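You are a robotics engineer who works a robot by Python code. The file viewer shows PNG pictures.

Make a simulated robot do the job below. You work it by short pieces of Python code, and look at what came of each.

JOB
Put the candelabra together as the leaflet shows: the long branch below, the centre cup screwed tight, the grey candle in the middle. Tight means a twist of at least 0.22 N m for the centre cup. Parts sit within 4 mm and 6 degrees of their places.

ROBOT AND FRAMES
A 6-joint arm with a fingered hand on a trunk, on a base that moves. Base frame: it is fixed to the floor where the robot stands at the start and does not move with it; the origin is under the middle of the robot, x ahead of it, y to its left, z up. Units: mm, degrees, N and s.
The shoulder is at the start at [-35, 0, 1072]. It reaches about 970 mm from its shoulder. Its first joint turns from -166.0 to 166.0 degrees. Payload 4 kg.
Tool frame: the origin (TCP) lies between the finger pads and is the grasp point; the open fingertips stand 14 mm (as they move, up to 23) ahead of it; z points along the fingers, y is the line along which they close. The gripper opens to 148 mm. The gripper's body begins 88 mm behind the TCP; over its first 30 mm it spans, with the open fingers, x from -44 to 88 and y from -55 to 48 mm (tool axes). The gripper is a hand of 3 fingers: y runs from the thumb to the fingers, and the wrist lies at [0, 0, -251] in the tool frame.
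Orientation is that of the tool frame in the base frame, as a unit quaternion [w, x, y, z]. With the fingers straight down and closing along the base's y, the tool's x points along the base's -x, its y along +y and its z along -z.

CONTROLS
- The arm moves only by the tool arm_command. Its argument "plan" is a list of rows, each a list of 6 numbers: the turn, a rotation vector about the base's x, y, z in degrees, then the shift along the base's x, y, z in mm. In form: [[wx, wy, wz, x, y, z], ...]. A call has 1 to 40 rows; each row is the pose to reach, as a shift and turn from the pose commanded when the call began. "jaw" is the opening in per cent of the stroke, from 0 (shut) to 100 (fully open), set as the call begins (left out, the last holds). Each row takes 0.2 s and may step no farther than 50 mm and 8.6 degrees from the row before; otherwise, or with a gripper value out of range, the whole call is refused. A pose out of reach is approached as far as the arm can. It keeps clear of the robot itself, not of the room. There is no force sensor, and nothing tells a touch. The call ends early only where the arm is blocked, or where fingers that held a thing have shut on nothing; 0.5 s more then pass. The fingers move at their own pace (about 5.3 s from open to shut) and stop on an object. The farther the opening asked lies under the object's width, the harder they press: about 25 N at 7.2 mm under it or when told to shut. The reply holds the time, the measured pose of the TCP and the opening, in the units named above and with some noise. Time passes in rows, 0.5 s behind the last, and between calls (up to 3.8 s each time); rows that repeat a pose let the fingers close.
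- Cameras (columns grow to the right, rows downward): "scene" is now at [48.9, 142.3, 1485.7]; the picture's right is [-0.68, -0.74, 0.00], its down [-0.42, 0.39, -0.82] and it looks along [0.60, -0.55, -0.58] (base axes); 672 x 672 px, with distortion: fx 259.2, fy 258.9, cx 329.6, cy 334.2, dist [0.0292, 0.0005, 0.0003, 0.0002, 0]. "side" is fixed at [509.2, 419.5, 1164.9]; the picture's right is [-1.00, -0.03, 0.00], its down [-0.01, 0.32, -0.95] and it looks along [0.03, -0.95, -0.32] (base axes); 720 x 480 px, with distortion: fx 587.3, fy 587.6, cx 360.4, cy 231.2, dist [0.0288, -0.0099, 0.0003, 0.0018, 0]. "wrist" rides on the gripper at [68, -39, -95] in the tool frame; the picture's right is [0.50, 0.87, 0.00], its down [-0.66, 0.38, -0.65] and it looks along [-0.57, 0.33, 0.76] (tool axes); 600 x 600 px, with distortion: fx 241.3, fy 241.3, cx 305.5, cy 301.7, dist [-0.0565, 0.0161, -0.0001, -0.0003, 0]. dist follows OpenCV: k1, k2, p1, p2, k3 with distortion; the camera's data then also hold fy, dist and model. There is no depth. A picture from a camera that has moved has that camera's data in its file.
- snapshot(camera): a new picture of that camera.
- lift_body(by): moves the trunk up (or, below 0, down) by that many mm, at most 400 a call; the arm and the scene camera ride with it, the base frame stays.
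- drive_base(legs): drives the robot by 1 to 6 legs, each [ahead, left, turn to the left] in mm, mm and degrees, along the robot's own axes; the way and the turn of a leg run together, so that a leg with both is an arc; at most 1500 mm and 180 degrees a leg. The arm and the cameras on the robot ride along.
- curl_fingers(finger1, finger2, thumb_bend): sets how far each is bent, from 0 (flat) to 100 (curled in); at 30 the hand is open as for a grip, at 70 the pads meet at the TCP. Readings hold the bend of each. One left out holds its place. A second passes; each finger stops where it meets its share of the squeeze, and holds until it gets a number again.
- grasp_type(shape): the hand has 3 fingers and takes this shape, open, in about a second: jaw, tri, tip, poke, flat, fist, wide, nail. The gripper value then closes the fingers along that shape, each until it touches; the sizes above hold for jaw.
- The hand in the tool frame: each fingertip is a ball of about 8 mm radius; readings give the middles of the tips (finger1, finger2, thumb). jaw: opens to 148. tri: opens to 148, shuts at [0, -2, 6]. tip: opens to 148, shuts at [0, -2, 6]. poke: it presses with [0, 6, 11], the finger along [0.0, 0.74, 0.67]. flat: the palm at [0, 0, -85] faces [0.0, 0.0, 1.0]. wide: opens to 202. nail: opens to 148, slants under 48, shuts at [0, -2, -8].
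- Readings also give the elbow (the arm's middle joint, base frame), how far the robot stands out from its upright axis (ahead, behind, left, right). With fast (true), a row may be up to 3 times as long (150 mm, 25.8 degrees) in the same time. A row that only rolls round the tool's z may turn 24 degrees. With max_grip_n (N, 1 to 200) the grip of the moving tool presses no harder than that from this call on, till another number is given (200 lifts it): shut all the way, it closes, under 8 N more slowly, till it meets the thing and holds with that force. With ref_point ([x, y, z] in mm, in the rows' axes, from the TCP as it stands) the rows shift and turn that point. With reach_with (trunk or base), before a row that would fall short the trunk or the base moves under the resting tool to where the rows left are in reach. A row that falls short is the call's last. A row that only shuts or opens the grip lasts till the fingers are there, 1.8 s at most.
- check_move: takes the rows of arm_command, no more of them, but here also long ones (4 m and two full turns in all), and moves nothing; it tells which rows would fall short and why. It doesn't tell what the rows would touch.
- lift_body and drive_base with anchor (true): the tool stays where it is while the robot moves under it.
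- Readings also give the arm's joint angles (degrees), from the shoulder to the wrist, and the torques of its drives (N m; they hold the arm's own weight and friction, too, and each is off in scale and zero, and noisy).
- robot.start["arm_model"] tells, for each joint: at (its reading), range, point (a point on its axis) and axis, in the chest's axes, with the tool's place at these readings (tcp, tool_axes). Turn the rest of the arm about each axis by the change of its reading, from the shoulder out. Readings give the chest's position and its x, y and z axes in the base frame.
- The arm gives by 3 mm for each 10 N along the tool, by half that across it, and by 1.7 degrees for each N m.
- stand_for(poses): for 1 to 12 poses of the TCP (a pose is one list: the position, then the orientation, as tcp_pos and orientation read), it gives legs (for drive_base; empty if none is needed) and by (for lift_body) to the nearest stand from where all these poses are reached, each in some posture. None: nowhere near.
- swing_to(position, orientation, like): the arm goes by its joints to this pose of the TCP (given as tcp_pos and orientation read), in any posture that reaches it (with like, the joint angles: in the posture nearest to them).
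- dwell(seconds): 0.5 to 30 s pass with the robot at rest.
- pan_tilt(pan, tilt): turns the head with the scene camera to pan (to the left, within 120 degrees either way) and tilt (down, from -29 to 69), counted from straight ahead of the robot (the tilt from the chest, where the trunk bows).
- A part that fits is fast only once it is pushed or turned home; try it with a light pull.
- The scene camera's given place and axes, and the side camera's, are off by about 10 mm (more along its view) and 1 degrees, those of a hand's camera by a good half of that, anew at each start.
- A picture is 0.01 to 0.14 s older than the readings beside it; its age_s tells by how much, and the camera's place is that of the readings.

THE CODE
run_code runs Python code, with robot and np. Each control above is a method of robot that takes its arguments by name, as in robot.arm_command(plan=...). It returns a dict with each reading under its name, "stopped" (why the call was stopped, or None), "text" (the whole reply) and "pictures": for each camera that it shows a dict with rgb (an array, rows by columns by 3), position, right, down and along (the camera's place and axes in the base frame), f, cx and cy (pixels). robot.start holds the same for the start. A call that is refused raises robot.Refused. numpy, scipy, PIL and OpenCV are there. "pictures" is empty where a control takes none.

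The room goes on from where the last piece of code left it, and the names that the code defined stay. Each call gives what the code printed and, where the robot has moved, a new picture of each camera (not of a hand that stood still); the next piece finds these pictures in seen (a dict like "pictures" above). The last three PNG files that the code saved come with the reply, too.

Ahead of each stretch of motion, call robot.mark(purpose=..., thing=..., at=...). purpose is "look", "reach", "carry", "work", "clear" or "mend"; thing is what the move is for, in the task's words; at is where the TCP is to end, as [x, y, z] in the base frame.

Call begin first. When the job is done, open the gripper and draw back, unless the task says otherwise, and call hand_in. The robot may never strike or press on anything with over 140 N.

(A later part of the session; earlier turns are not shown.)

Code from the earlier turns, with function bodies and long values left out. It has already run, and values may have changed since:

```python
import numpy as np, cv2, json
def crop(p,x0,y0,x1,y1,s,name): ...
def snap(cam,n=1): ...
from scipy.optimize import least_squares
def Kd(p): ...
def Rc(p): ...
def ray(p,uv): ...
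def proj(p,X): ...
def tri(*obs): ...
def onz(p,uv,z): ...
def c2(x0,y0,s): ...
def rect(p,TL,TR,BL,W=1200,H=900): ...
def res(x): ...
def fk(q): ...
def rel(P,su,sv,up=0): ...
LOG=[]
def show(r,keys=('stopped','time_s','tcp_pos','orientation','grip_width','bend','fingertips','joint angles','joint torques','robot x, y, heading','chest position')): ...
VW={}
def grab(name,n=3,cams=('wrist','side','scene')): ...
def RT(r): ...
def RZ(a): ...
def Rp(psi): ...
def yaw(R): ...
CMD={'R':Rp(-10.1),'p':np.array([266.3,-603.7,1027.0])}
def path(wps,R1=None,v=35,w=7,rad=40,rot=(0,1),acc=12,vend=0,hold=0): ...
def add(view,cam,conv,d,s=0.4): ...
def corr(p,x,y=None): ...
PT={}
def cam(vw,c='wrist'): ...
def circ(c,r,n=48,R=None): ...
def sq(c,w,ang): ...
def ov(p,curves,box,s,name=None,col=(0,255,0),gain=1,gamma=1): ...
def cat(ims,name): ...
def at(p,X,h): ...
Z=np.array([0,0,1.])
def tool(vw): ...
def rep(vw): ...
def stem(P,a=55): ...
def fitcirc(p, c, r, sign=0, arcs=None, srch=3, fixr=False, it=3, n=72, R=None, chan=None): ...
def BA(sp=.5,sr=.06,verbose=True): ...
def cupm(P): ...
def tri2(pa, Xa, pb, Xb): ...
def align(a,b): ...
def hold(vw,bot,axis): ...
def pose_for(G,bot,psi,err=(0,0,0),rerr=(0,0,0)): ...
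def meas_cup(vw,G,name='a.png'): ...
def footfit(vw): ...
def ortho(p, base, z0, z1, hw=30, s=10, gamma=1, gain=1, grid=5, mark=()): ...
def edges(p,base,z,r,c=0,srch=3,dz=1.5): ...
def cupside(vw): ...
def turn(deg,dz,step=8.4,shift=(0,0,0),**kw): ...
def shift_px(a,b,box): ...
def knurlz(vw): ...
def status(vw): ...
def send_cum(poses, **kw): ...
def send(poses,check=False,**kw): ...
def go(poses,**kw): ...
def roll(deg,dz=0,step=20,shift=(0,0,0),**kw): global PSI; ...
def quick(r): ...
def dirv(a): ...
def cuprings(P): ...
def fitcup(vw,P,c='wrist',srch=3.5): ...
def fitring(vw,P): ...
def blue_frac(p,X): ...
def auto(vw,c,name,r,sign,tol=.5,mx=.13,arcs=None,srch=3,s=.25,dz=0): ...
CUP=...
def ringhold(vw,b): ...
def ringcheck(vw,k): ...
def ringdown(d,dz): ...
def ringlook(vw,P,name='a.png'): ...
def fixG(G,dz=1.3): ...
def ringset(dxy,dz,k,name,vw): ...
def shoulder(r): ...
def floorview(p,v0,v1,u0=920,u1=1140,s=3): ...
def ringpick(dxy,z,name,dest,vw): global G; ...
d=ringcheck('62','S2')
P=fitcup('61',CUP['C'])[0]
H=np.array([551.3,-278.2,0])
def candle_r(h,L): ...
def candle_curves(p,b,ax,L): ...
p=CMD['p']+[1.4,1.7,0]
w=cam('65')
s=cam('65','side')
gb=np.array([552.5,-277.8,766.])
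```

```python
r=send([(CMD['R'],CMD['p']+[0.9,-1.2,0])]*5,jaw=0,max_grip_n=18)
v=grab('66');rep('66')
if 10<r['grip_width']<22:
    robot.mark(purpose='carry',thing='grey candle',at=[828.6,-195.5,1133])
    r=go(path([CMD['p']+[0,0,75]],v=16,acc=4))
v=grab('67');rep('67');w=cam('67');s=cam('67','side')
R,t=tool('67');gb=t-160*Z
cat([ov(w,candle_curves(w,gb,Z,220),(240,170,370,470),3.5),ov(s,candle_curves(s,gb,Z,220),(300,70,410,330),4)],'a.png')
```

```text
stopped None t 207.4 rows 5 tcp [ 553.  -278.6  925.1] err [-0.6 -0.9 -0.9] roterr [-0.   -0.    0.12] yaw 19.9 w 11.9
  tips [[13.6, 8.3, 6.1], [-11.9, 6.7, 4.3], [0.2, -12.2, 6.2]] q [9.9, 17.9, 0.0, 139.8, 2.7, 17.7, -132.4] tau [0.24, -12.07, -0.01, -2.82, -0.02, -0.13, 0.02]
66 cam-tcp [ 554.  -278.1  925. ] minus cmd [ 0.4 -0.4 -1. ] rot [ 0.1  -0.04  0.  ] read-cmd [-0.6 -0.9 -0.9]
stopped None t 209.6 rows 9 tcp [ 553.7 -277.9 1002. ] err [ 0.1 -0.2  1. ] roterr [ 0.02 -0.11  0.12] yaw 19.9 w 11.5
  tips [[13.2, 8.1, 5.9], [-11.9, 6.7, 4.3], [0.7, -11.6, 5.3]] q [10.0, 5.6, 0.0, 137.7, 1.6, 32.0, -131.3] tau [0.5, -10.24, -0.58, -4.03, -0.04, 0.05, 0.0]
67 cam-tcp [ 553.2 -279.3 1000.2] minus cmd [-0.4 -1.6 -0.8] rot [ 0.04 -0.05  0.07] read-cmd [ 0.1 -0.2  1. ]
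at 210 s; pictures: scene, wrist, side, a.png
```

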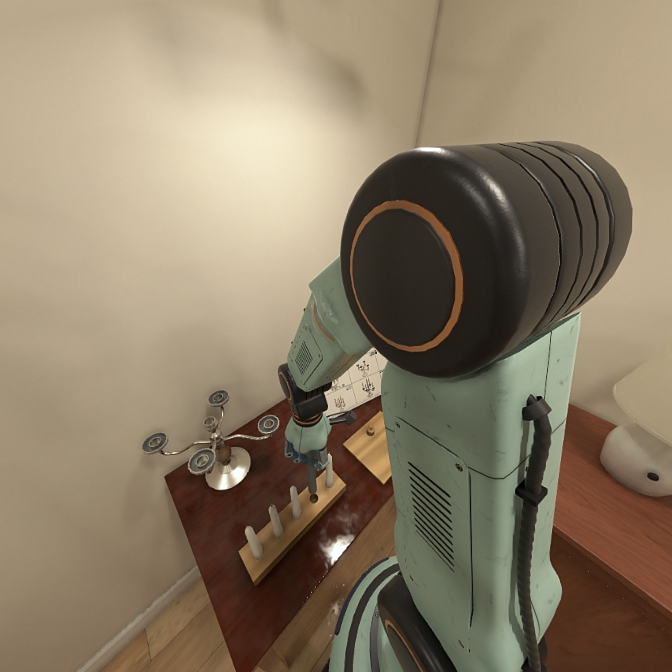

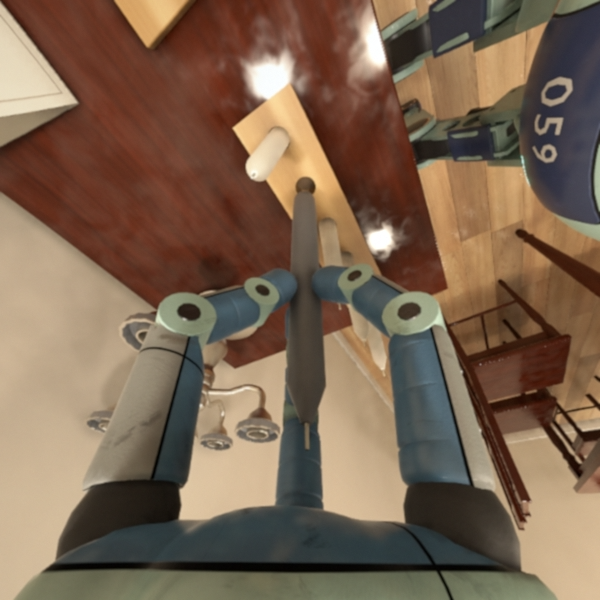

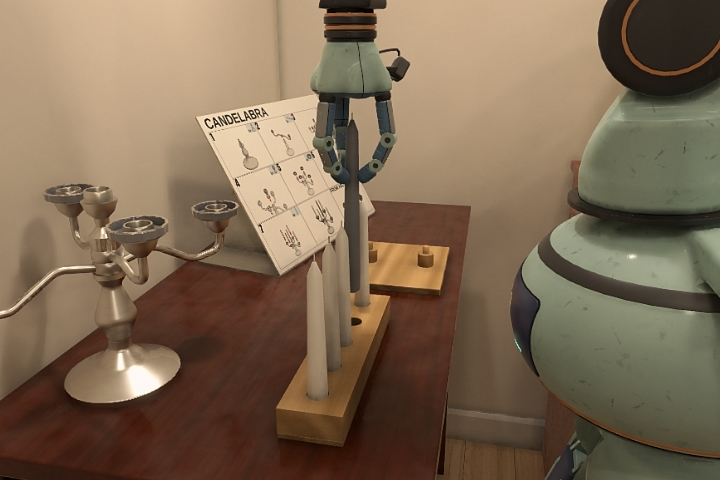

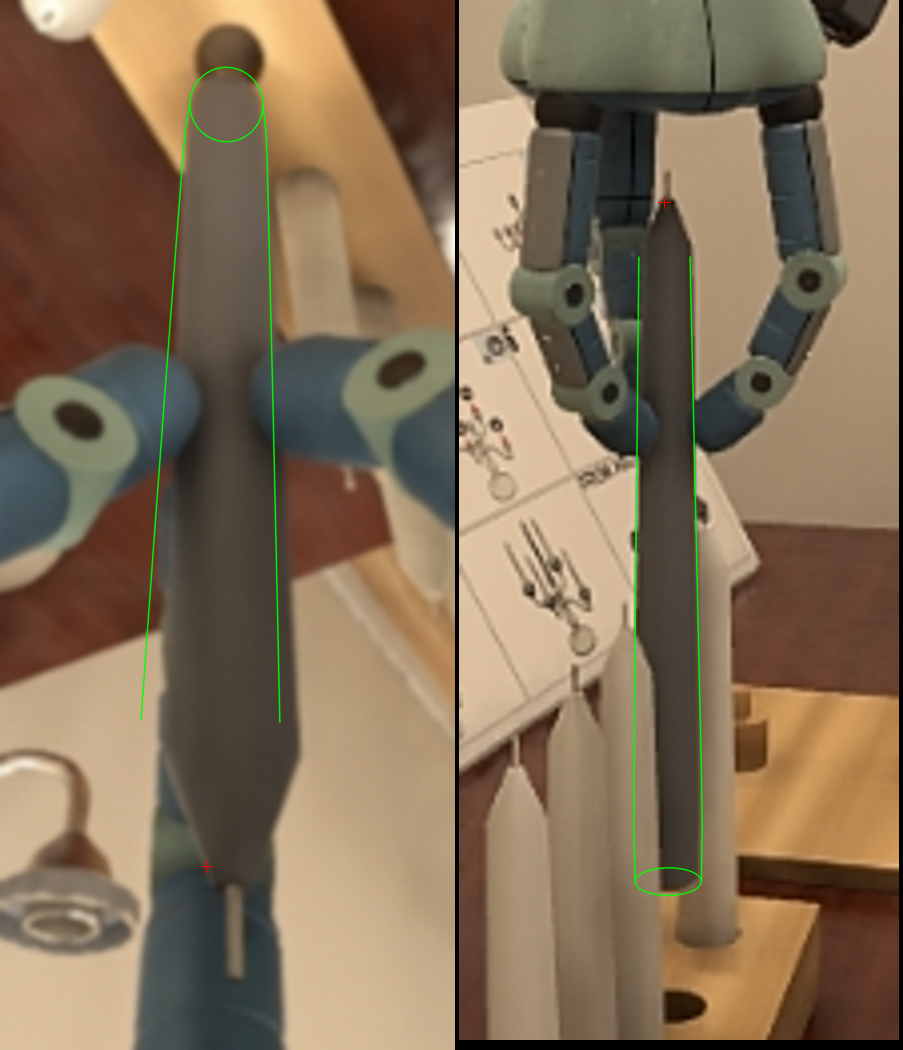

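```python
R,t=tool('67');G=hold('67',t+[0,0.3,-159.5],[-1.3,2.3,220])
R1,p1=pose_for(G,CUP['C']+12*Z,20,(0.5,-1.0,0))
r=go(path([[560,-277,1195],[p1[0]-14,p1[1]-4,1200],p1],R1,v=36,rad=[60,28],acc=7,rot=(.3,.9),hold=1))
def latfit(p,P,b,L,hs,srch=3):
    out=[]
    for h in hs:
        r_=candle_r(h,L);c,rr=edges(p,P,b[2]+h,r_,0,srch)
        if abs(rr-r_)<.7: out.append((h,c,rr))
    return np.array(out)
def candlefit(vw,P,L,name='a.png',cams=('wrist','side'),srch=3.5):
    R,t=tool(vw);b=t+R@G['b'];A_=[];rows=[];ims=[]
    for c in cams:
        p=cam(vw,c);m=latfit(p,P,b,L,np.arange(14,L-20,6),srch)
        d=P[:2]-p['position'][:2];d/=np.linalg.norm(d)
        s_=least_squares(lambda x:x[0]+x[1]*m[:,0]/100-m[:,1],[0,0],loss='cauchy',f_scale=.2)
        print(c,'n',len(m),'offset at foot %.2f slope/100 %.2f'%tuple(s_.x),'res %.2f'%np.median(np.abs(s_.fun)))
        A_.append([d[1],-d[0]]);rows.append(s_.x)
        ims.append(ortho(p,P,P[2]-45,P[2]+70,32,7,mark=(11.9,)))
    cat(ims,name)
    if len(cams)>1:
        X=np.linalg.solve(np.array(A_),np.array(rows));print('foot - cup',X[:,0].round(2),'lean per 100',X[:,1].round(2),'pred',(b-P).round(1));return X
v=grab('68');rep('68');X=candlefit('68',CUP['C'],220)
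def cupoff(vw,P):
    w=cam(vw);az=np.degrees(np.arctan2(*(w['position']-P)[1::-1]));return fitcirc(w,P,11.9,-1,srch=1.8,fixr=True,arcs=[(az-80,az+80)])
print(cupoff('68',CUP['C']),edges(cam('68','side'),CUP['C'],989,14.4,0,2))
```

```text
stopped None t 213.8 rows 20 tcp [ 829.9 -198.  1167.2] err [ 0.9 -1.5  0.4] roterr [-0.11  0.04 -0.19] yaw 19.8 w 12.3
  tips [[13.2, 8.1, 5.9], [-11.9, 6.7, 4.3], [0.7, -11.6, 5.3]] q [-7.5, 27.9, 0.0, 70.4, 0.0, 77.3, -112.6] tau [0.65, -19.25, -0.15, -7.67, -0.06, 0.01, -0.08]
68 cam-tcp [ 829.8 -196.8 1166.8] minus cmd [ 0.8 -0.3  0. ] rot [ 0.06 -0.12 -0.07] read-cmd [ 0.9 -1.5  0.4]
wrist n 25 offset at foot 0.93 slope/100 -0.46 res 0.07
side n 25 offset at foot -3.28 slope/100 1.71 res 0.08
foot - cup [2.76 1.81] lean per 100 [-1.42 -0.97] pred [ 0.6  0.9 12. ]
(array([ 828.98, -194.33,  995.3 ]), 11.9, 0.16) (np.float64(-0.22), np.float64(14.82))
at 214 s; pictures: scene, wrist, side, a.png
```

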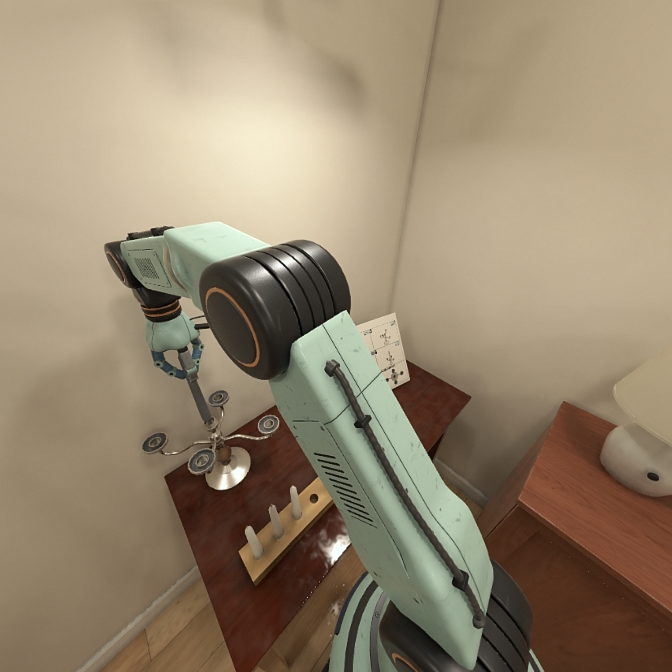

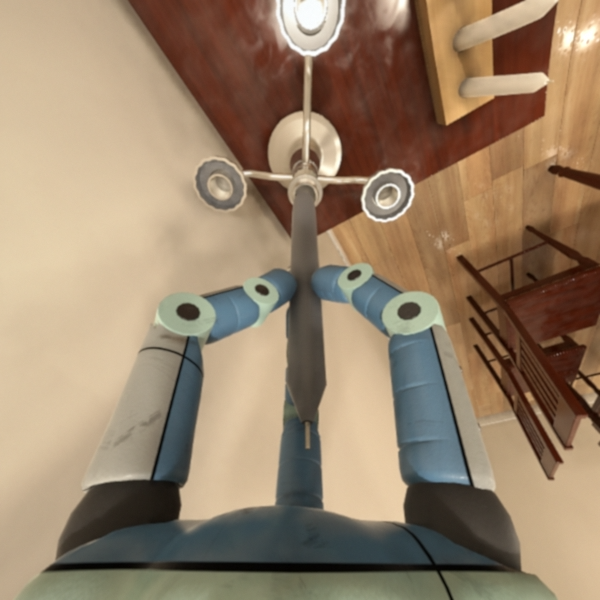

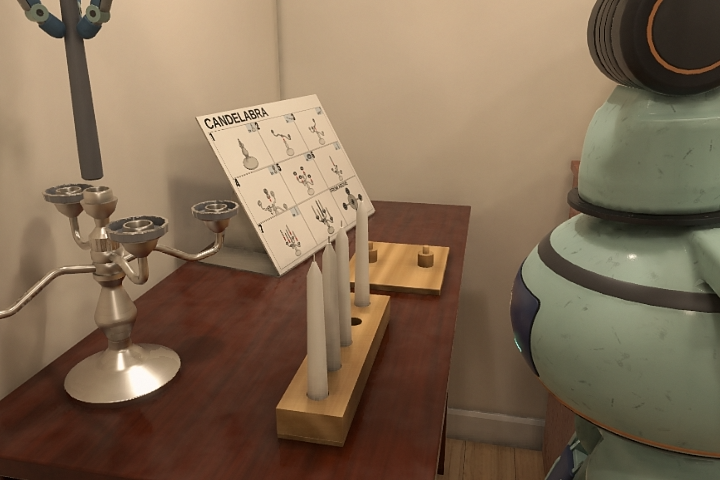

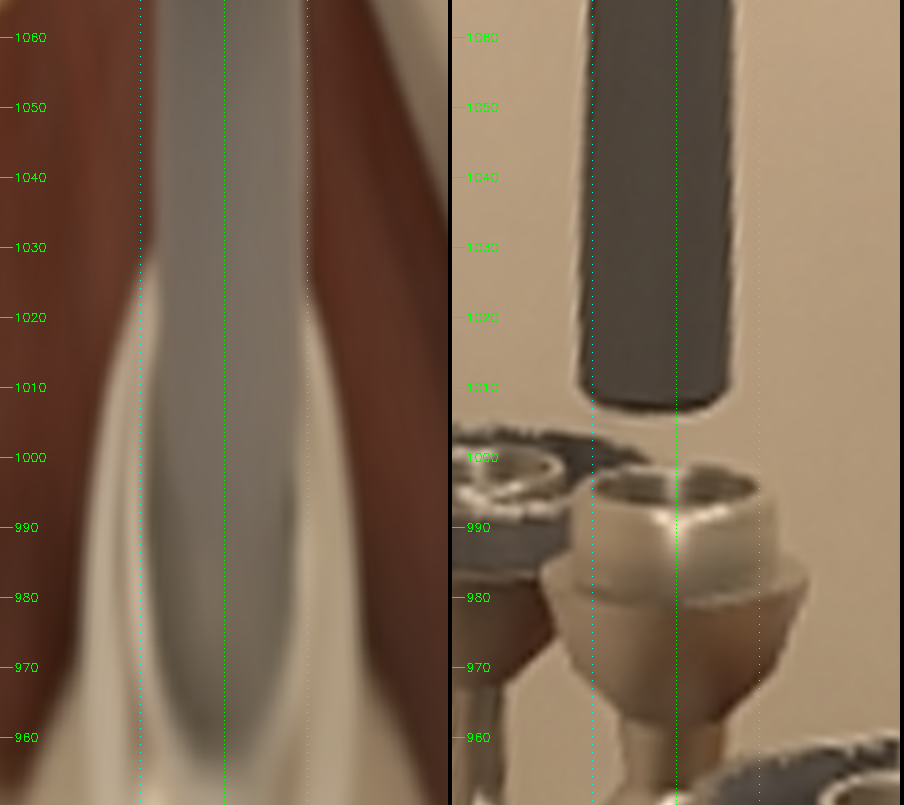

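```python
def fixpose(off,lean,Lb):
    ax=np.array([lean[0],lean[1],100.]);ax/=np.linalg.norm(ax);M=align(ax,Z)
    return M@CMD['R'],CMD['p']+np.r_[-np.array(off)-ax[:2]*Lb,0]
def enter(off,lean,Lb,dz):
    R1,p1=fixpose(off,lean,Lb)
    return send([(R1,p1-dz*f*Z) for f in (.05,.2,.38,.55,.72,.88,1)])
r=enter((2.5,1.75),(-1.4,-1.0),159,22)
v=grab('69');rep('69');X=candlefit('69',CUP['C'],220)
```

```text
stopped None t 215.7 rows 7 tcp [ 827.8 -198.  1144.1] err [-1.  -1.4 -0.7] roterr [-0.11 -0.17 -0.07] yaw 19.9 w 12.3
  tips [[13.2, 8.1, 5.9], [-11.9, 6.7, 4.3], [0.7, -11.6, 5.3]] q [-7.7, 29.0, 0.0, 72.4, -0.7, 75.0, -112.2] tau [-0.63, -20.29, -0.47, -6.93, -0.09, -0.02, 0.01]
69 cam-tcp [ 828.4 -197.2 1144.5] minus cmd [-0.3 -0.6 -0.3] rot [-0.08 -0.14 -0.17] read-cmd [-1.  -1.4 -0.7]
wrist n 23 offset at foot -0.37 slope/100 -0.05 res 0.11
side n 26 offset at foot -0.12 slope/100 0.27 res 0.05
foot - cup [-0.1   0.46] lean per 100 [-0.21 -0.18] pred [ -2.9  -1.6 -10.3]
at 216 s; pictures: scene, wrist, side, a.png
```

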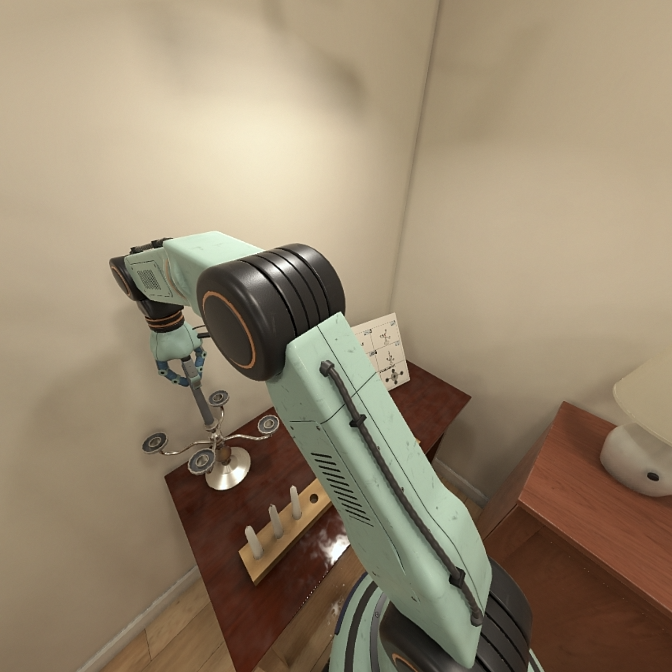

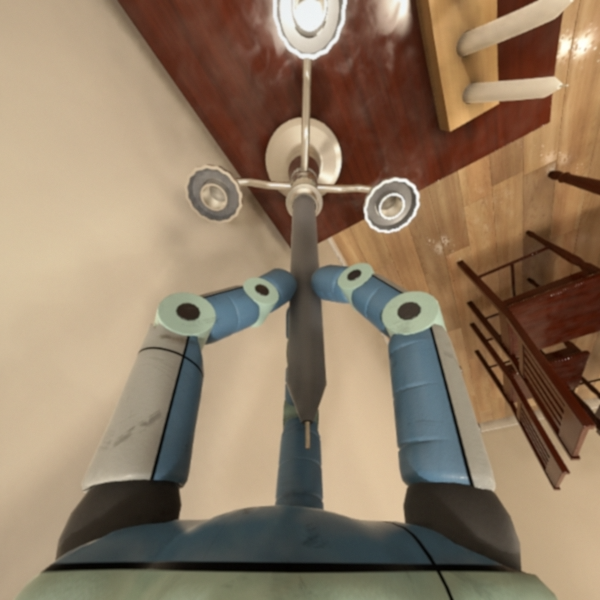

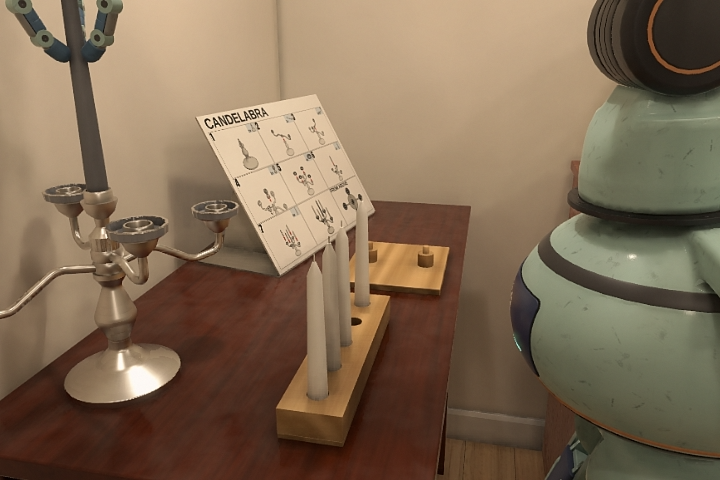

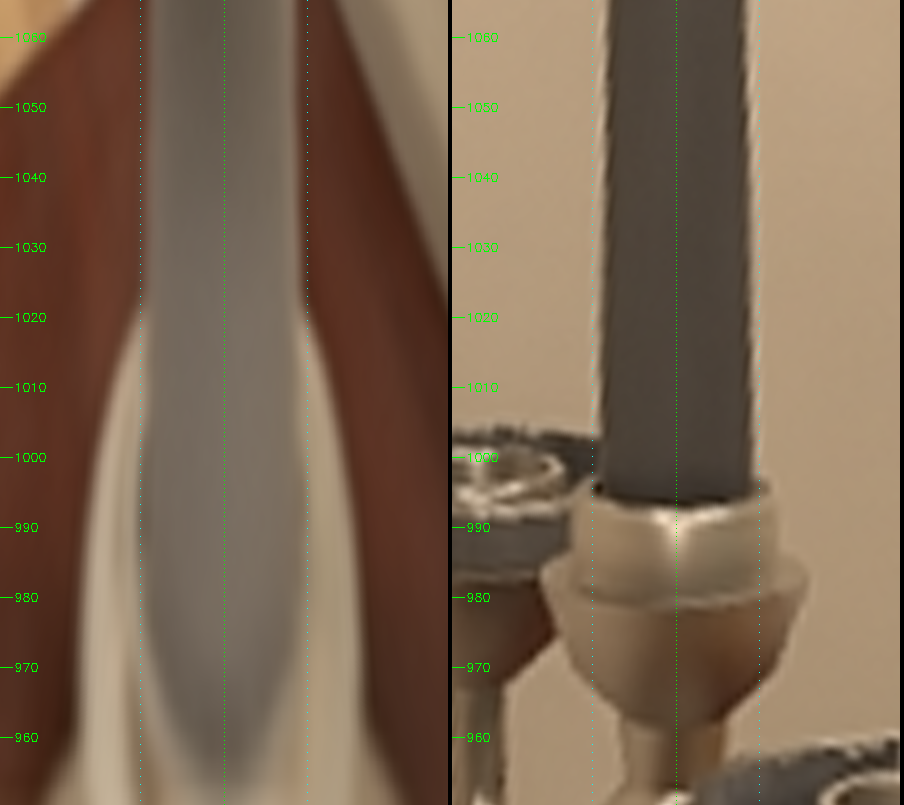

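```python
print({k:v for k,v in LOG[-1].items() if k not in('pictures','text')})
grab('69b')
cat([np.asarray(VW['69b']['side']['rgb']).astype(np.uint8),np.asarray(VW['69b']['wrist']['rgb']).astype(np.uint8)],'a.png')
```

```text
{'stopped': None, 'time_s': 215.7, 'tcp_pos': [827.8, -198.0, 1144.1], 'orientation': [-0.008, -0.173, 0.985, 0.001], 'grip_width': 12.3, 'shape': 'jaw', 'bend': [66.0, 67.0, 67.0], 'fingertips': [[13.2, 8.1, 5.9], [-11.9, 6.7, 4.3], [0.7, -11.6, 5.3]], 'joint angles': [-7.7, 29.0, 0.0, 72.4, -0.7, 75.0, -112.2], 'joint torques': [-0.63, -20.29, -0.47, -6.93, -0.09, -0.02, 0.01], 'elbow': [492.8, -184.6, 1453.5], "joints allow a turn about the tool's z of": [280.0, -60.0], 'trunk travel left (down, up)': [-310.0, 7.0], 'robot x, y, heading': [263.6, -176.0, -10.0], 'stands out': [613.0, 260.0, 365.0, 260.0], 'chest position': [223.6, -164.4, 1165.6], 'chest axes': [[0.9811, -0.1755, -0.0813], [0.1761, 0.9844, 0.0], [0.08, -0.0143, 0.9967]], 'head pan, tilt': [-42.5, 35.2], 'cmd': (array([[-0.93956132, -0.34185078, -0.01904146],
       [-0.34193319,  0.93972356,  0.00115346],
       [ 0.0174994 ,  0.00759466, -0.99981803]]), array([ 828.77244973, -196.62550591, 1144.78536397]))}
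at 216 s; pictures: a.png
```

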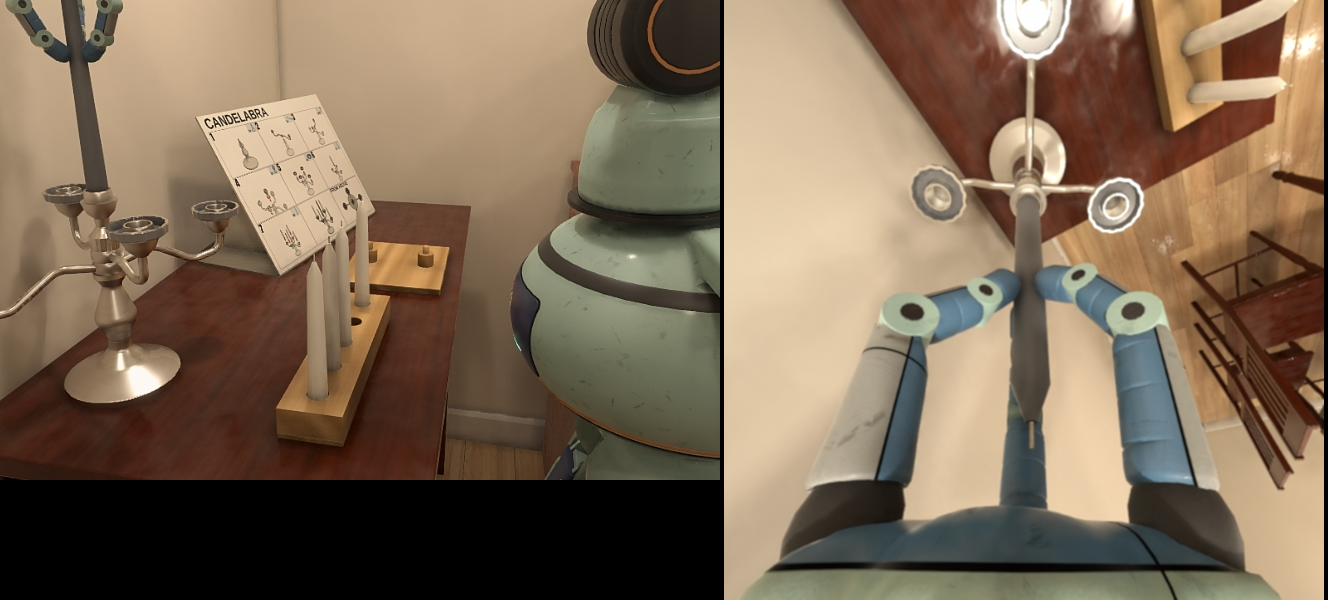

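```python
p1=CMD['p']-13*Z
robot.mark(purpose='work',thing='grey candle',at=p1.round(1).tolist())
p0=CMD['p'].copy()
send([(CMD['R'],p0-13*f*Z) for f in (.15,.35,.55,.72,.87,1)])
grab('70');rep('70')
print([VW['70'][c]['R'].get('joint torques') for c in ('wrist','side','scene')])
print(shift_px(VW['69b']['side'],VW['70']['side'],(60,345,190,410)),shift_px(VW['69b']['side'],VW['70']['side'],(0,262,70,328)))
```

```text
stopped None t 217.3 rows 6 tcp [ 828.7 -198.1 1132.2] err [-0.1 -1.5  0.4] roterr [-0.11 -0.17 -0.07] yaw 19.9 w 12.2
  tips [[13.2, 8.1, 5.9], [-11.9, 6.7, 4.3], [0.7, -11.6, 5.3]] q [-7.6, 29.2, 0.0, 74.0, -0.7, 73.1, -112.2] tau [0.29, -19.1, -0.25, -6.34, -0.03, 0.04, 0.0]
70 cam-tcp [ 828.9 -197.4 1132.5] minus cmd [ 0.1 -0.8  0.7] rot [-0.05 -0.15 -0.12] read-cmd [-0.1 -1.5  0.4]
[None, None, None]
(array([ 0., -0.], dtype=float32), 1.0) (array([-0.03,  0.  ], dtype=float32), 1.0)
at 217 s; pictures: scene, wrist, side
```

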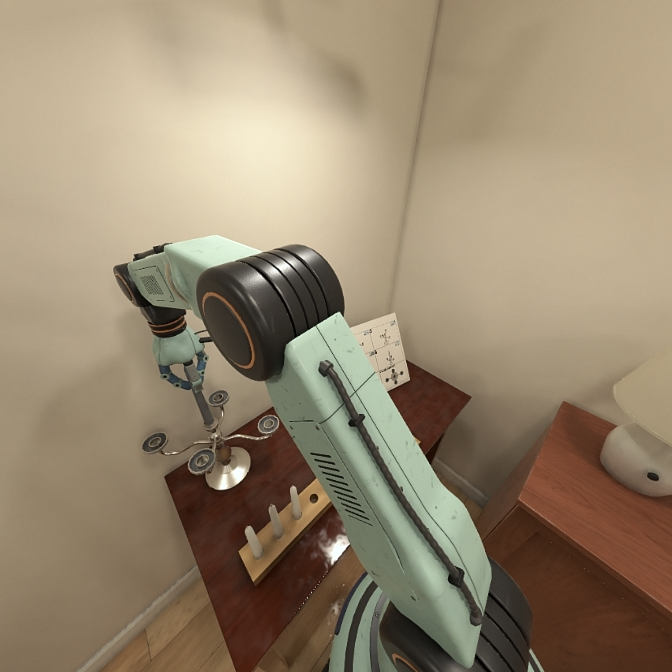

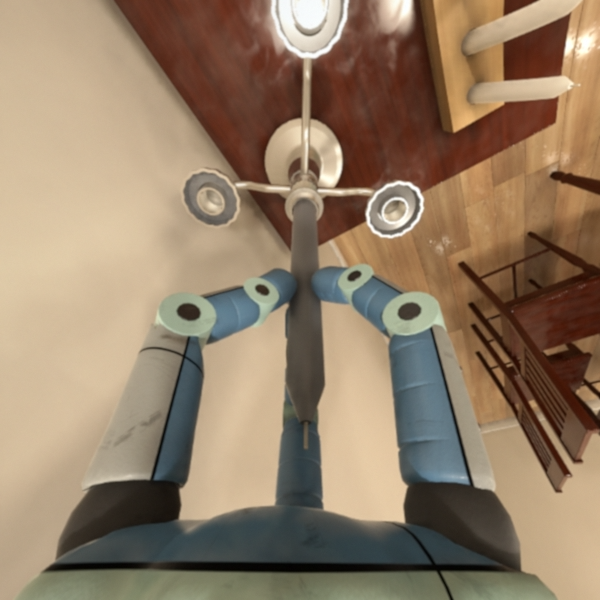

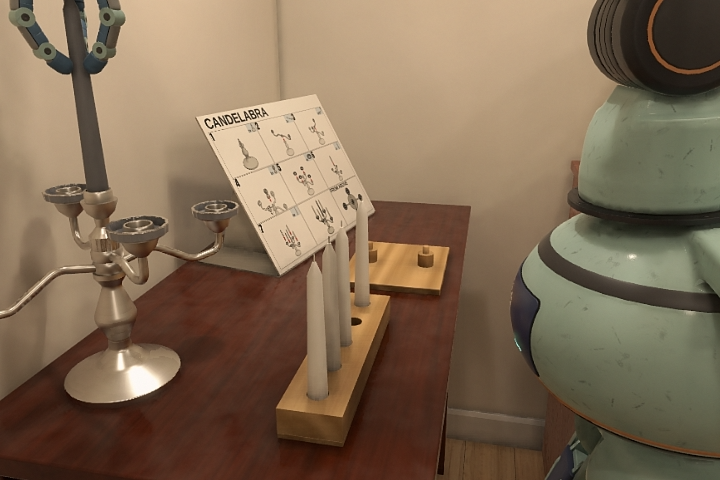

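```python
p0=CMD['p'].copy()
robot.mark(purpose='work',thing='grey candle',at=(p0-4.5*Z).round(1).tolist())
send([(CMD['R'],p0-4.5*f*Z) for f in (.35,.7,1)])
grab('71');rep('71')
print(shift_px(VW['69b']['side'],VW['71']['side'],(60,345,190,410)),shift_px(VW['69b']['side'],VW['71']['side'],(0,262,70,328)))
print('wick',shift_px(VW['69b']['wrist'],VW['71']['wrist'],(285,395,330,460)))
```

```text
stopped None t 218.4 rows 3 tcp [ 829.4 -197.7 1131.9] err [ 0.6 -1.1  4.6] roterr [-0.09 -0.28 -0.07] yaw 19.9 w 12.4
  tips [[13.6, 8.3, 5.3], [-11.9, 6.7, 4.3], [0.7, -11.6, 5.3]] q [-7.6, 29.3, 0.0, 73.9, -0.7, 72.9, -112.2] tau [0.34, -14.26, -0.27, -4.29, -0.1, -0.01, 0.0]
71 cam-tcp [ 828.3 -198.1 1131.1] minus cmd [-0.5 -1.5  3.8] rot [ 0.05 -0.24 -0.09] read-cmd [ 0.6 -1.1  4.6]
(array([ 0., -0.], dtype=float32), 1.0) (array([-0.03,  0.  ], dtype=float32), 1.0)
wick (array([-0.32,  2.14], dtype=float32), 0.9)
at 218 s; pictures: scene, wrist, side
```

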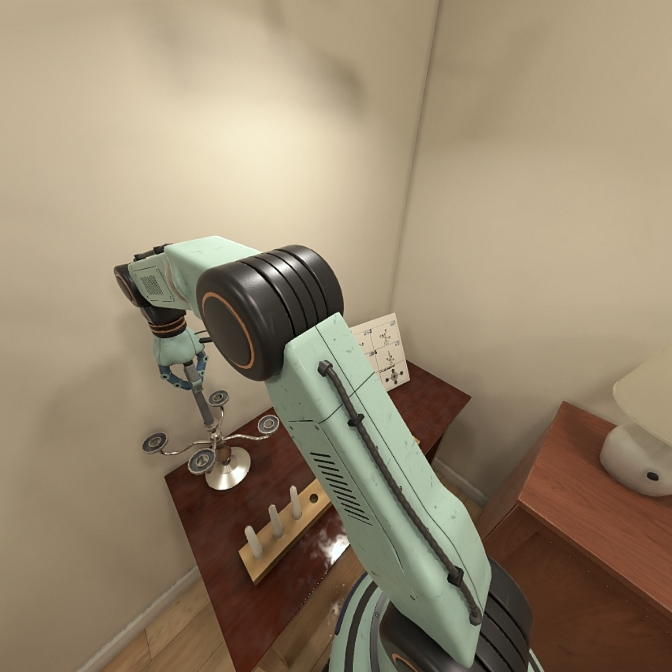

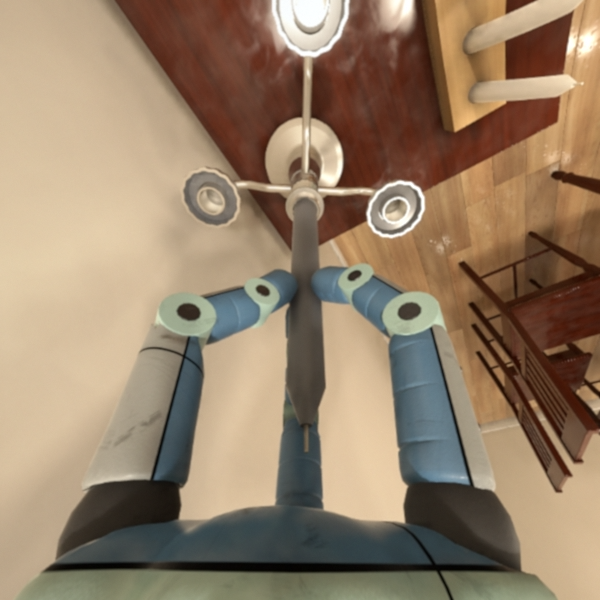

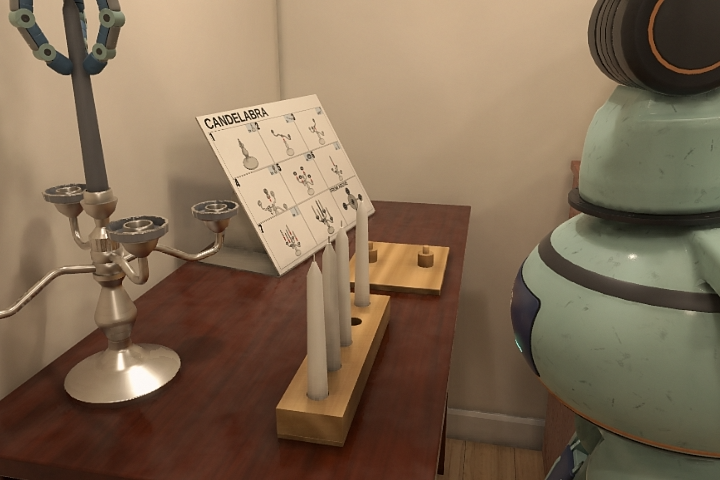

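```python
p0=CMD['p'].copy()
robot.mark(purpose='work',thing='grey candle',at=(p0-3.5*Z).round(1).tolist())
send([(CMD['R'],p0-3.5*f*Z) for f in (.5,1)])
grab('72');rep('72')
print(shift_px(VW['69b']['side'],VW['72']['side'],(60,345,190,410)),shift_px(VW['69b']['side'],VW['72']['side'],(0,262,70,328)))
print('wick',shift_px(VW['71']['wrist'],VW['72']['wrist'],(295,415,318,458)))
for a,b in(('70','71'),('71','72')): print('hand',shift_px(VW[a]['side'],VW[b]['side'],(10,0,60,60)))
```

```text
stopped None t 219.3 rows 2 tcp [ 829.  -197.2 1131.5] err [ 0.2 -0.6  7.7] roterr [-0.17 -0.53 -0.07] yaw 19.9 w 12.3
  tips [[11.9, 7.2, 5.5], [-11.9, 6.7, 4.3], [0.7, -11.6, 5.3]] q [-7.7, 29.3, 0.0, 74.1, -0.7, 72.7, -112.2] tau [-0.08, -11.2, 0.02, -1.62, -0.06, 0.03, 0.02]
72 cam-tcp [ 829.1 -197.3 1131.8] minus cmd [ 0.3 -0.7  8. ] rot [ 0.04 -0.43 -0.13] read-cmd [ 0.2 -0.6  7.7]
(array([0.01, 0.  ], dtype=float32), 1.0) (array([-0.03, -0.01], dtype=float32), 1.0)
wick (array([0.71, 0.85], dtype=float32), 0.94)
hand (array([-0.08,  1.01], dtype=float32), 0.99)
hand (array([0.11, 0.44], dtype=float32), 0.99)
at 219 s; pictures: scene, wrist, side
```

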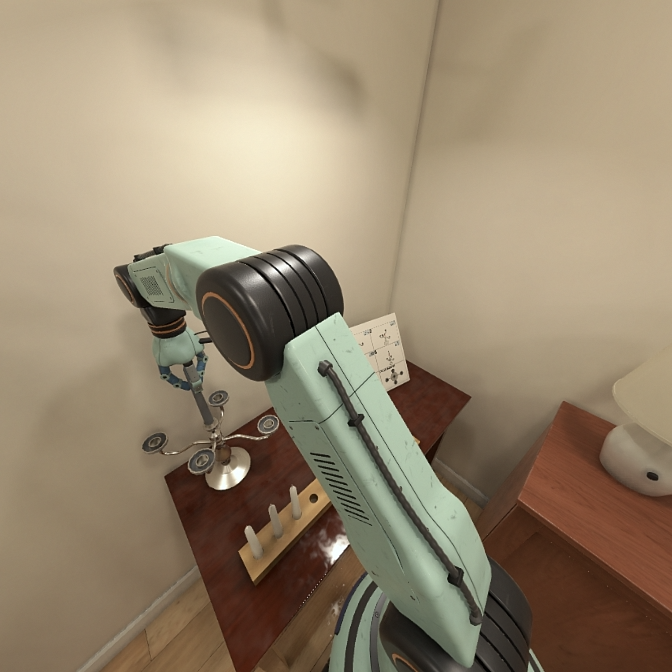

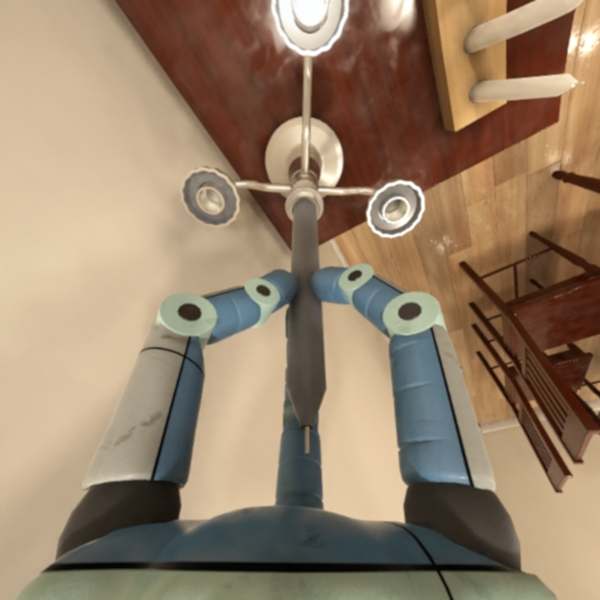

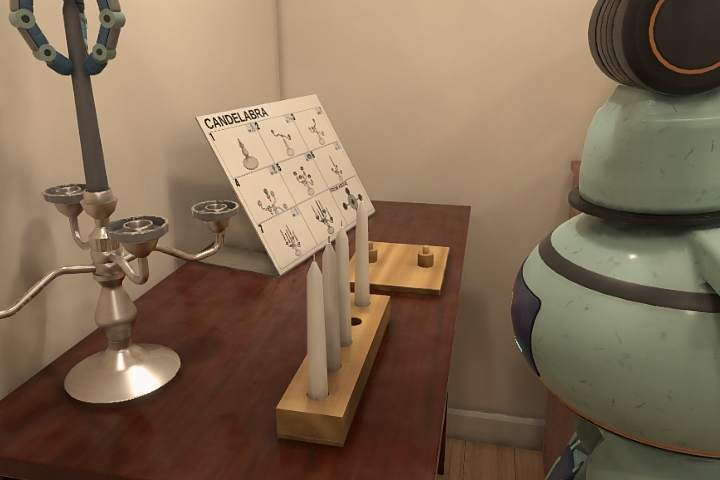

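```python
p0=CMD['p'].copy();p1=p0.copy();p1[2]=1133.2
robot.mark(purpose='work',thing='grey candle',at=p1.round(1).tolist())
send([(CMD['R'],p0+(p1-p0)*f) for f in (.4,.8,1)])
grab('73');rep('73')
print(shift_px(VW['69b']['side'],VW['73']['side'],(60,345,190,410)),shift_px(VW['69b']['side'],VW['73']['side'],(0,262,70,328)))
for a in ('69b','70','71','72'): print('wick',a,shift_px(VW[a]['wrist'],VW['73']['wrist'],(295,415,318,458)))
for a,b in(('70','73'),('72','73')): print('hand',shift_px(VW[a]['side'],VW[b]['side'],(10,0,60,60)))
```

```text
stopped None t 220.4 rows 3 tcp [ 828.5 -196.6 1131.5] err [-0.3  0.  -1.7] roterr [-0.13 -0.06 -0.18] yaw 19.8 w 11.5
  tips [[13.2, 7.3, 4.1], [-11.9, 6.7, 4.3], [-0.1, -10.7, 6.7]] q [-7.7, 29.2, 0.0, 73.9, -0.7, 73.2, -112.1] tau [0.22, -19.68, -0.4, -6.77, 0.01, 0.08, 0.0]
73 cam-tcp [ 828.5 -196.5 1133.9] minus cmd [-0.3  0.2  0.7] rot [ 0.03 -0.17 -0.08] read-cmd [-0.3  0.  -1.7]
(array([ 0., -0.], dtype=float32), 1.0) (array([-0.03, -0.  ], dtype=float32), 1.0)
wick 69b (array([-0.53,  1.31], dtype=float32), 0.97)
wick 70 (array([1.12, 0.38], dtype=float32), 0.92)
wick 71 (array([ 0.57, -2.66], dtype=float32), 0.92)
wick 72 (array([-0.19, -3.46], dtype=float32), 0.95)
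hand (array([-0.93, -0.3 ], dtype=float32), 0.99)
hand (array([-0.98, -1.76], dtype=float32), 0.99)
at 220 s; pictures: scene, wrist, side
```

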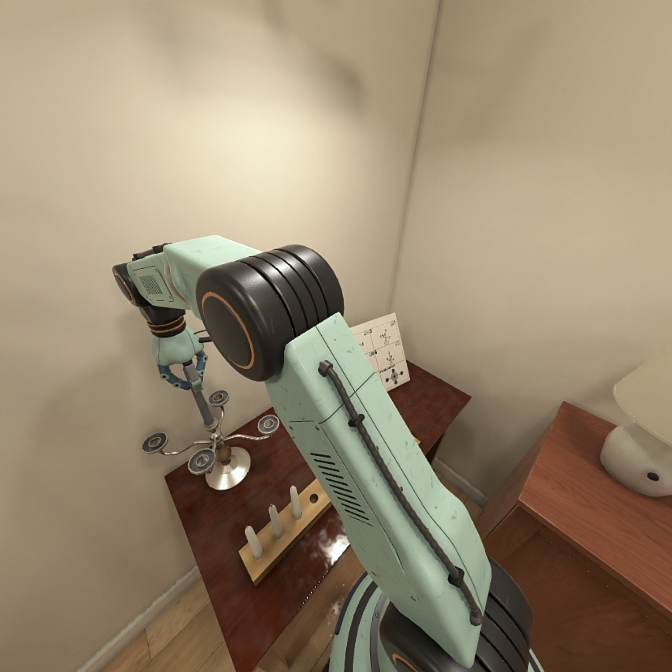

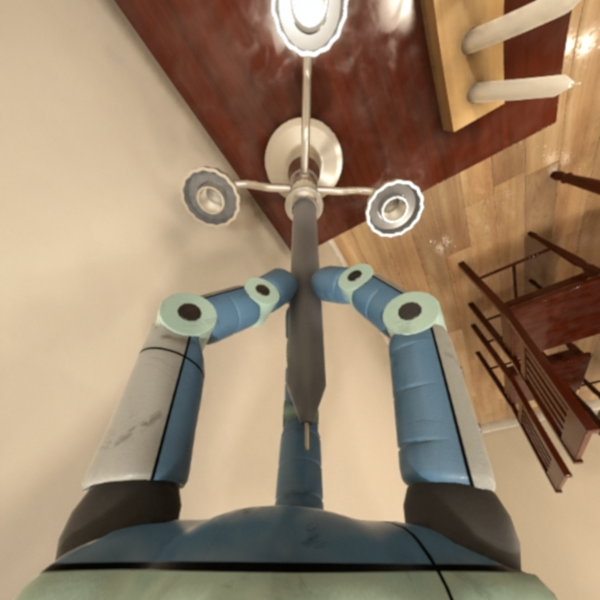

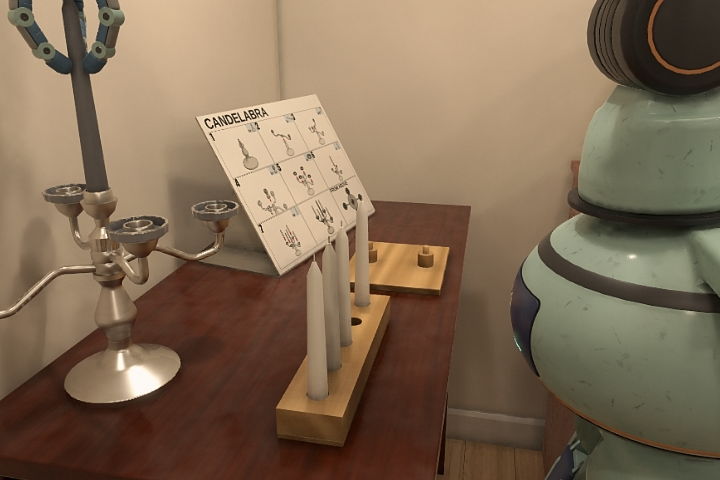

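```python
p0=CMD['p'].copy();p1=p0+2*Z
robot.mark(purpose='work',thing='grey candle',at=p1.round(1).tolist())
send([(CMD['R'],p0+(p1-p0)*f) for f in (.6,1)])
grab('74');rep('74')
print(shift_px(VW['69b']['side'],VW['74']['side'],(60,345,190,410)),shift_px(VW['69b']['side'],VW['74']['side'],(0,262,70,328)))
for a in ('73',): print('wick',a,shift_px(VW[a]['wrist'],VW['74']['wrist'],(295,415,318,458)))
for a,b in(('70','74'),('73','74')): print('hand',shift_px(VW[a]['side'],VW[b]['side'],(10,0,60,60)))
```

```text
stopped None t 221.3 rows 2 tcp [ 830.6 -196.9 1135.6] err [ 1.8 -0.3  0.4] roterr [-0.13 -0.06 -0.18] yaw 19.8 w 11.3
  tips [[13.2, 7.3, 4.1], [-11.9, 6.7, 4.3], [-0.1, -10.7, 6.7]] q [-7.7, 29.3, 0.0, 73.4, -0.7, 73.7, -112.2] tau [-0.83, -20.06, -0.27, -6.9, -0.02, 0.0, 0.04]
74 cam-tcp [ 829.4 -197.6 1135.2] minus cmd [ 0.6 -1.  -0. ] rot [-0.05 -0.21 -0.14] read-cmd [ 1.8 -0.3  0.4]
(array([ 0., -0.], dtype=float32), 1.0) (array([ 0.  , -0.02], dtype=float32), 1.0)
wick 73 (array([-2.19, -0.14], dtype=float32), 0.78)
hand (array([-1.67, -3.12], dtype=float32), 0.98)
hand (array([-0.73, -2.76], dtype=float32), 0.99)
at 221 s; pictures: scene, wrist, side
```

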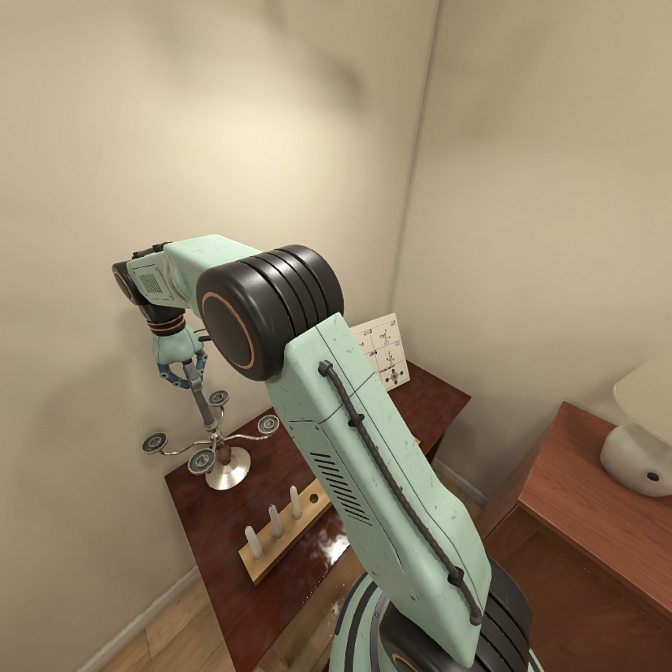

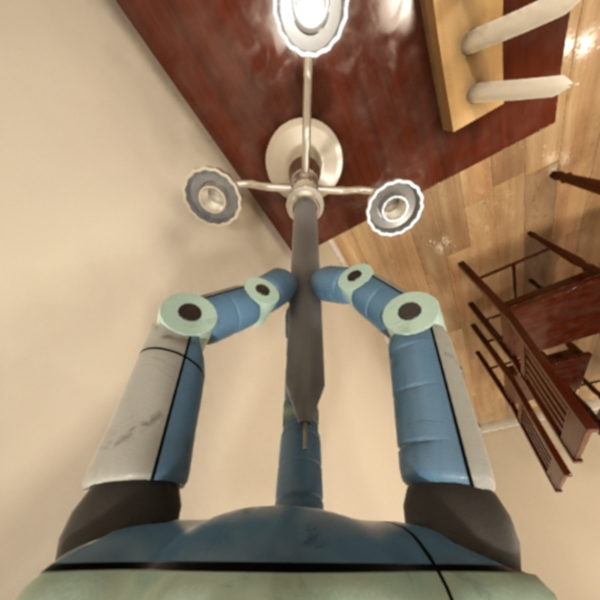

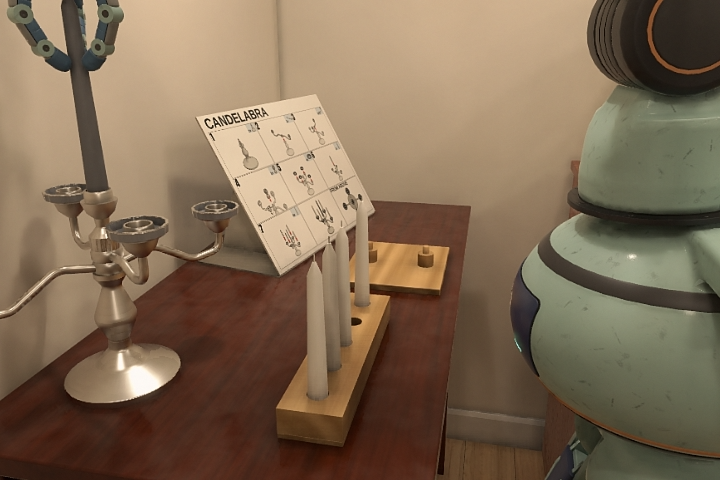

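```python
import os,glob
print(os.getcwd(),sorted(glob.glob('*.png')))
print(list(VW.keys()))
print([k for k in PT.keys()])
p=snap('side',12)
crop(p,190,90,380,280,5,'a.png')
```

```text
/workdir/runs/start0 ['a.png', 'b.png', 'c.png']
['0', '1', '2', '3', '4', '5', '6', '7', '8', '9', '10', '11', '12', '13', '14', '15', '16', '17', '18', '19', '20', '21', '22', '23', '24', '25', '26', '27', '28', '29', '30', '31', '32', '33', '34', '35', '36', '37', '38', '39', '40', '41', '42', '43', '44', '45', '46', '47', '48', '49', '50a', '50', '51', '52', '52b', '53', '54', '55a', '55', '56', '57', '58', '59', '60a', '60', '61', '62', '63', '64', '65', '66', '67', '68', '69', '69b', '70', '71', '72', '73', '74']
['blk fl', 'blk fr', 'blk nl', 'blk nr', 'board fl', 'board fr', 'board nl', 'board nr', 'c1 top', 'c2 top', 'c3 top', 'c5 top', 'collar', 'cup top', 'grey top', 'leaf BL', 'leaf BR', 'leaf TL', 'leaf TR', 'long far', 'long hub', 'long near', 'pin top', 'ring1', 'ring2', 'ring3', 'ring4', 'short far', 'short hub', 'short near', 'tab BL', 'foot', 'held6', 'L1a', 'L2a', 'S1a', 'S2a', 'L1', 'L2', 'S1', 'S2', 'cupB']
at 221 s; pictures: a.png
```

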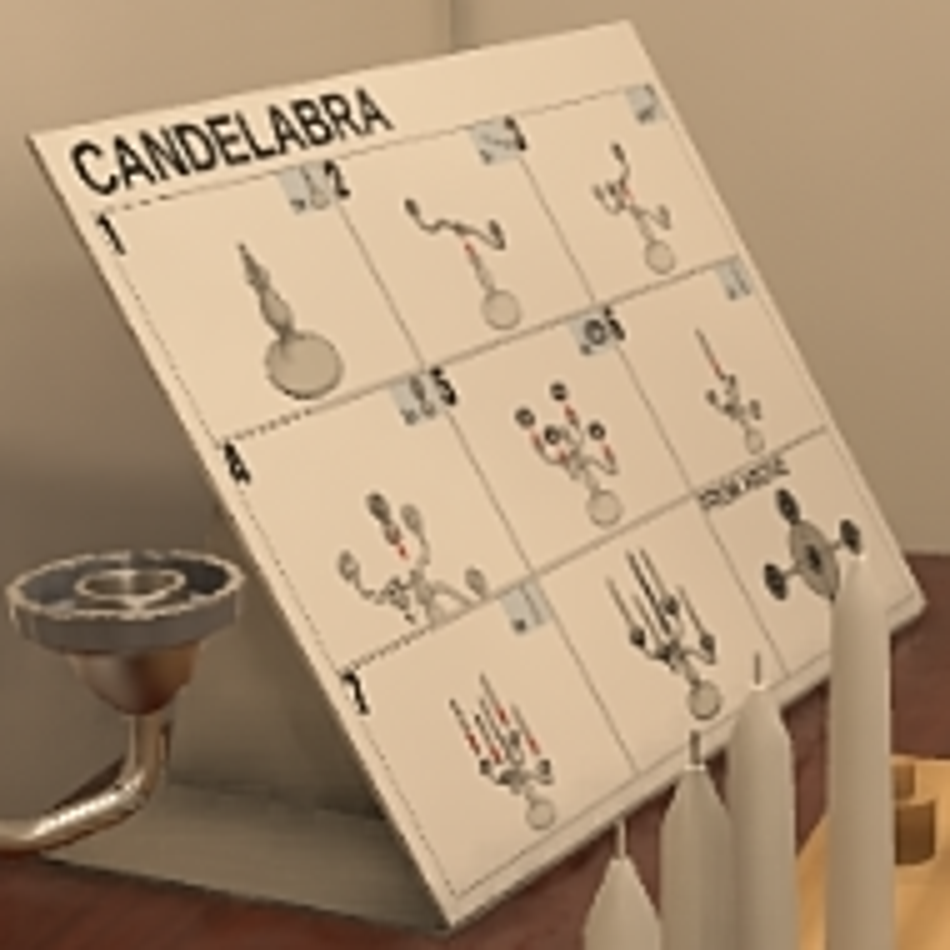

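```python
p0=CMD['p'].copy();p1=p0.copy();p1[2]=1131.0
robot.mark(purpose='work',thing='grey candle',at=p1.round(1).tolist())
send([(CMD['R'],p0+(p1-p0)*f) for f in (.6,1)])
robot.mark(purpose='clear',thing='grey candle',at=[828.8,-196.6,1235])
send([(CMD['R'],p1+1.0*Z)]*4,jaw=26)
grab('75');rep('75')
G=hold('75',np.r_[CUP['C'][:2],973.3],Z)
candlefit('75',CUP['C'],220)
```

```text
stopped None t 222.2 rows 2 tcp [ 830.4 -197.5 1132.2] err [ 1.6 -0.9  1.2] roterr [-0.13 -0.06 -0.18] yaw 19.8 w 12.3
  tips [[13.2, 7.3, 4.1], [-11.9, 6.7, 4.3], [0.0, -10.5, 4.6]] q [-7.7, 29.4, 0.0, 73.7, -0.7, 73.2, -112.2] tau [-0.2, -18.28, -0.15, -6.47, -0.05, 0.1, -0.02]
stopped None t 223.9 rows 4 tcp [ 830.5 -196.3 1131.7] err [ 1.7  0.3 -0.3] roterr [-0.13 -0.06 -0.18] yaw 19.8 w 39.2
  tips [[24.4, 14.6, 5.6], [-23.4, 14.0, 5.0], [0.3, -26.8, 5.4]] q [-7.7, 29.4, 0.0, 73.7, -0.7, 73.2, -112.1] tau [0.19, -19.23, -0.42, -6.9, -0.06, 0.09, 0.03]
75 cam-tcp [ 830.4 -197.2 1130.5] minus cmd [ 1.6 -0.6 -1.5] rot [-0.06 -0.19 -0.07] read-cmd [ 1.7  0.3 -0.3]
wrist n 24 offset at foot 0.31 slope/100 -0.21 res 0.09
side n 24 offset at foot 0.14 slope/100 0.04 res 0.06
foot - cup [ 0.05 -0.43] lean per 100 [-0.13  0.17] pred [  0.   0. -22.]
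at 224 s; pictures: scene, wrist, side, a.png
```

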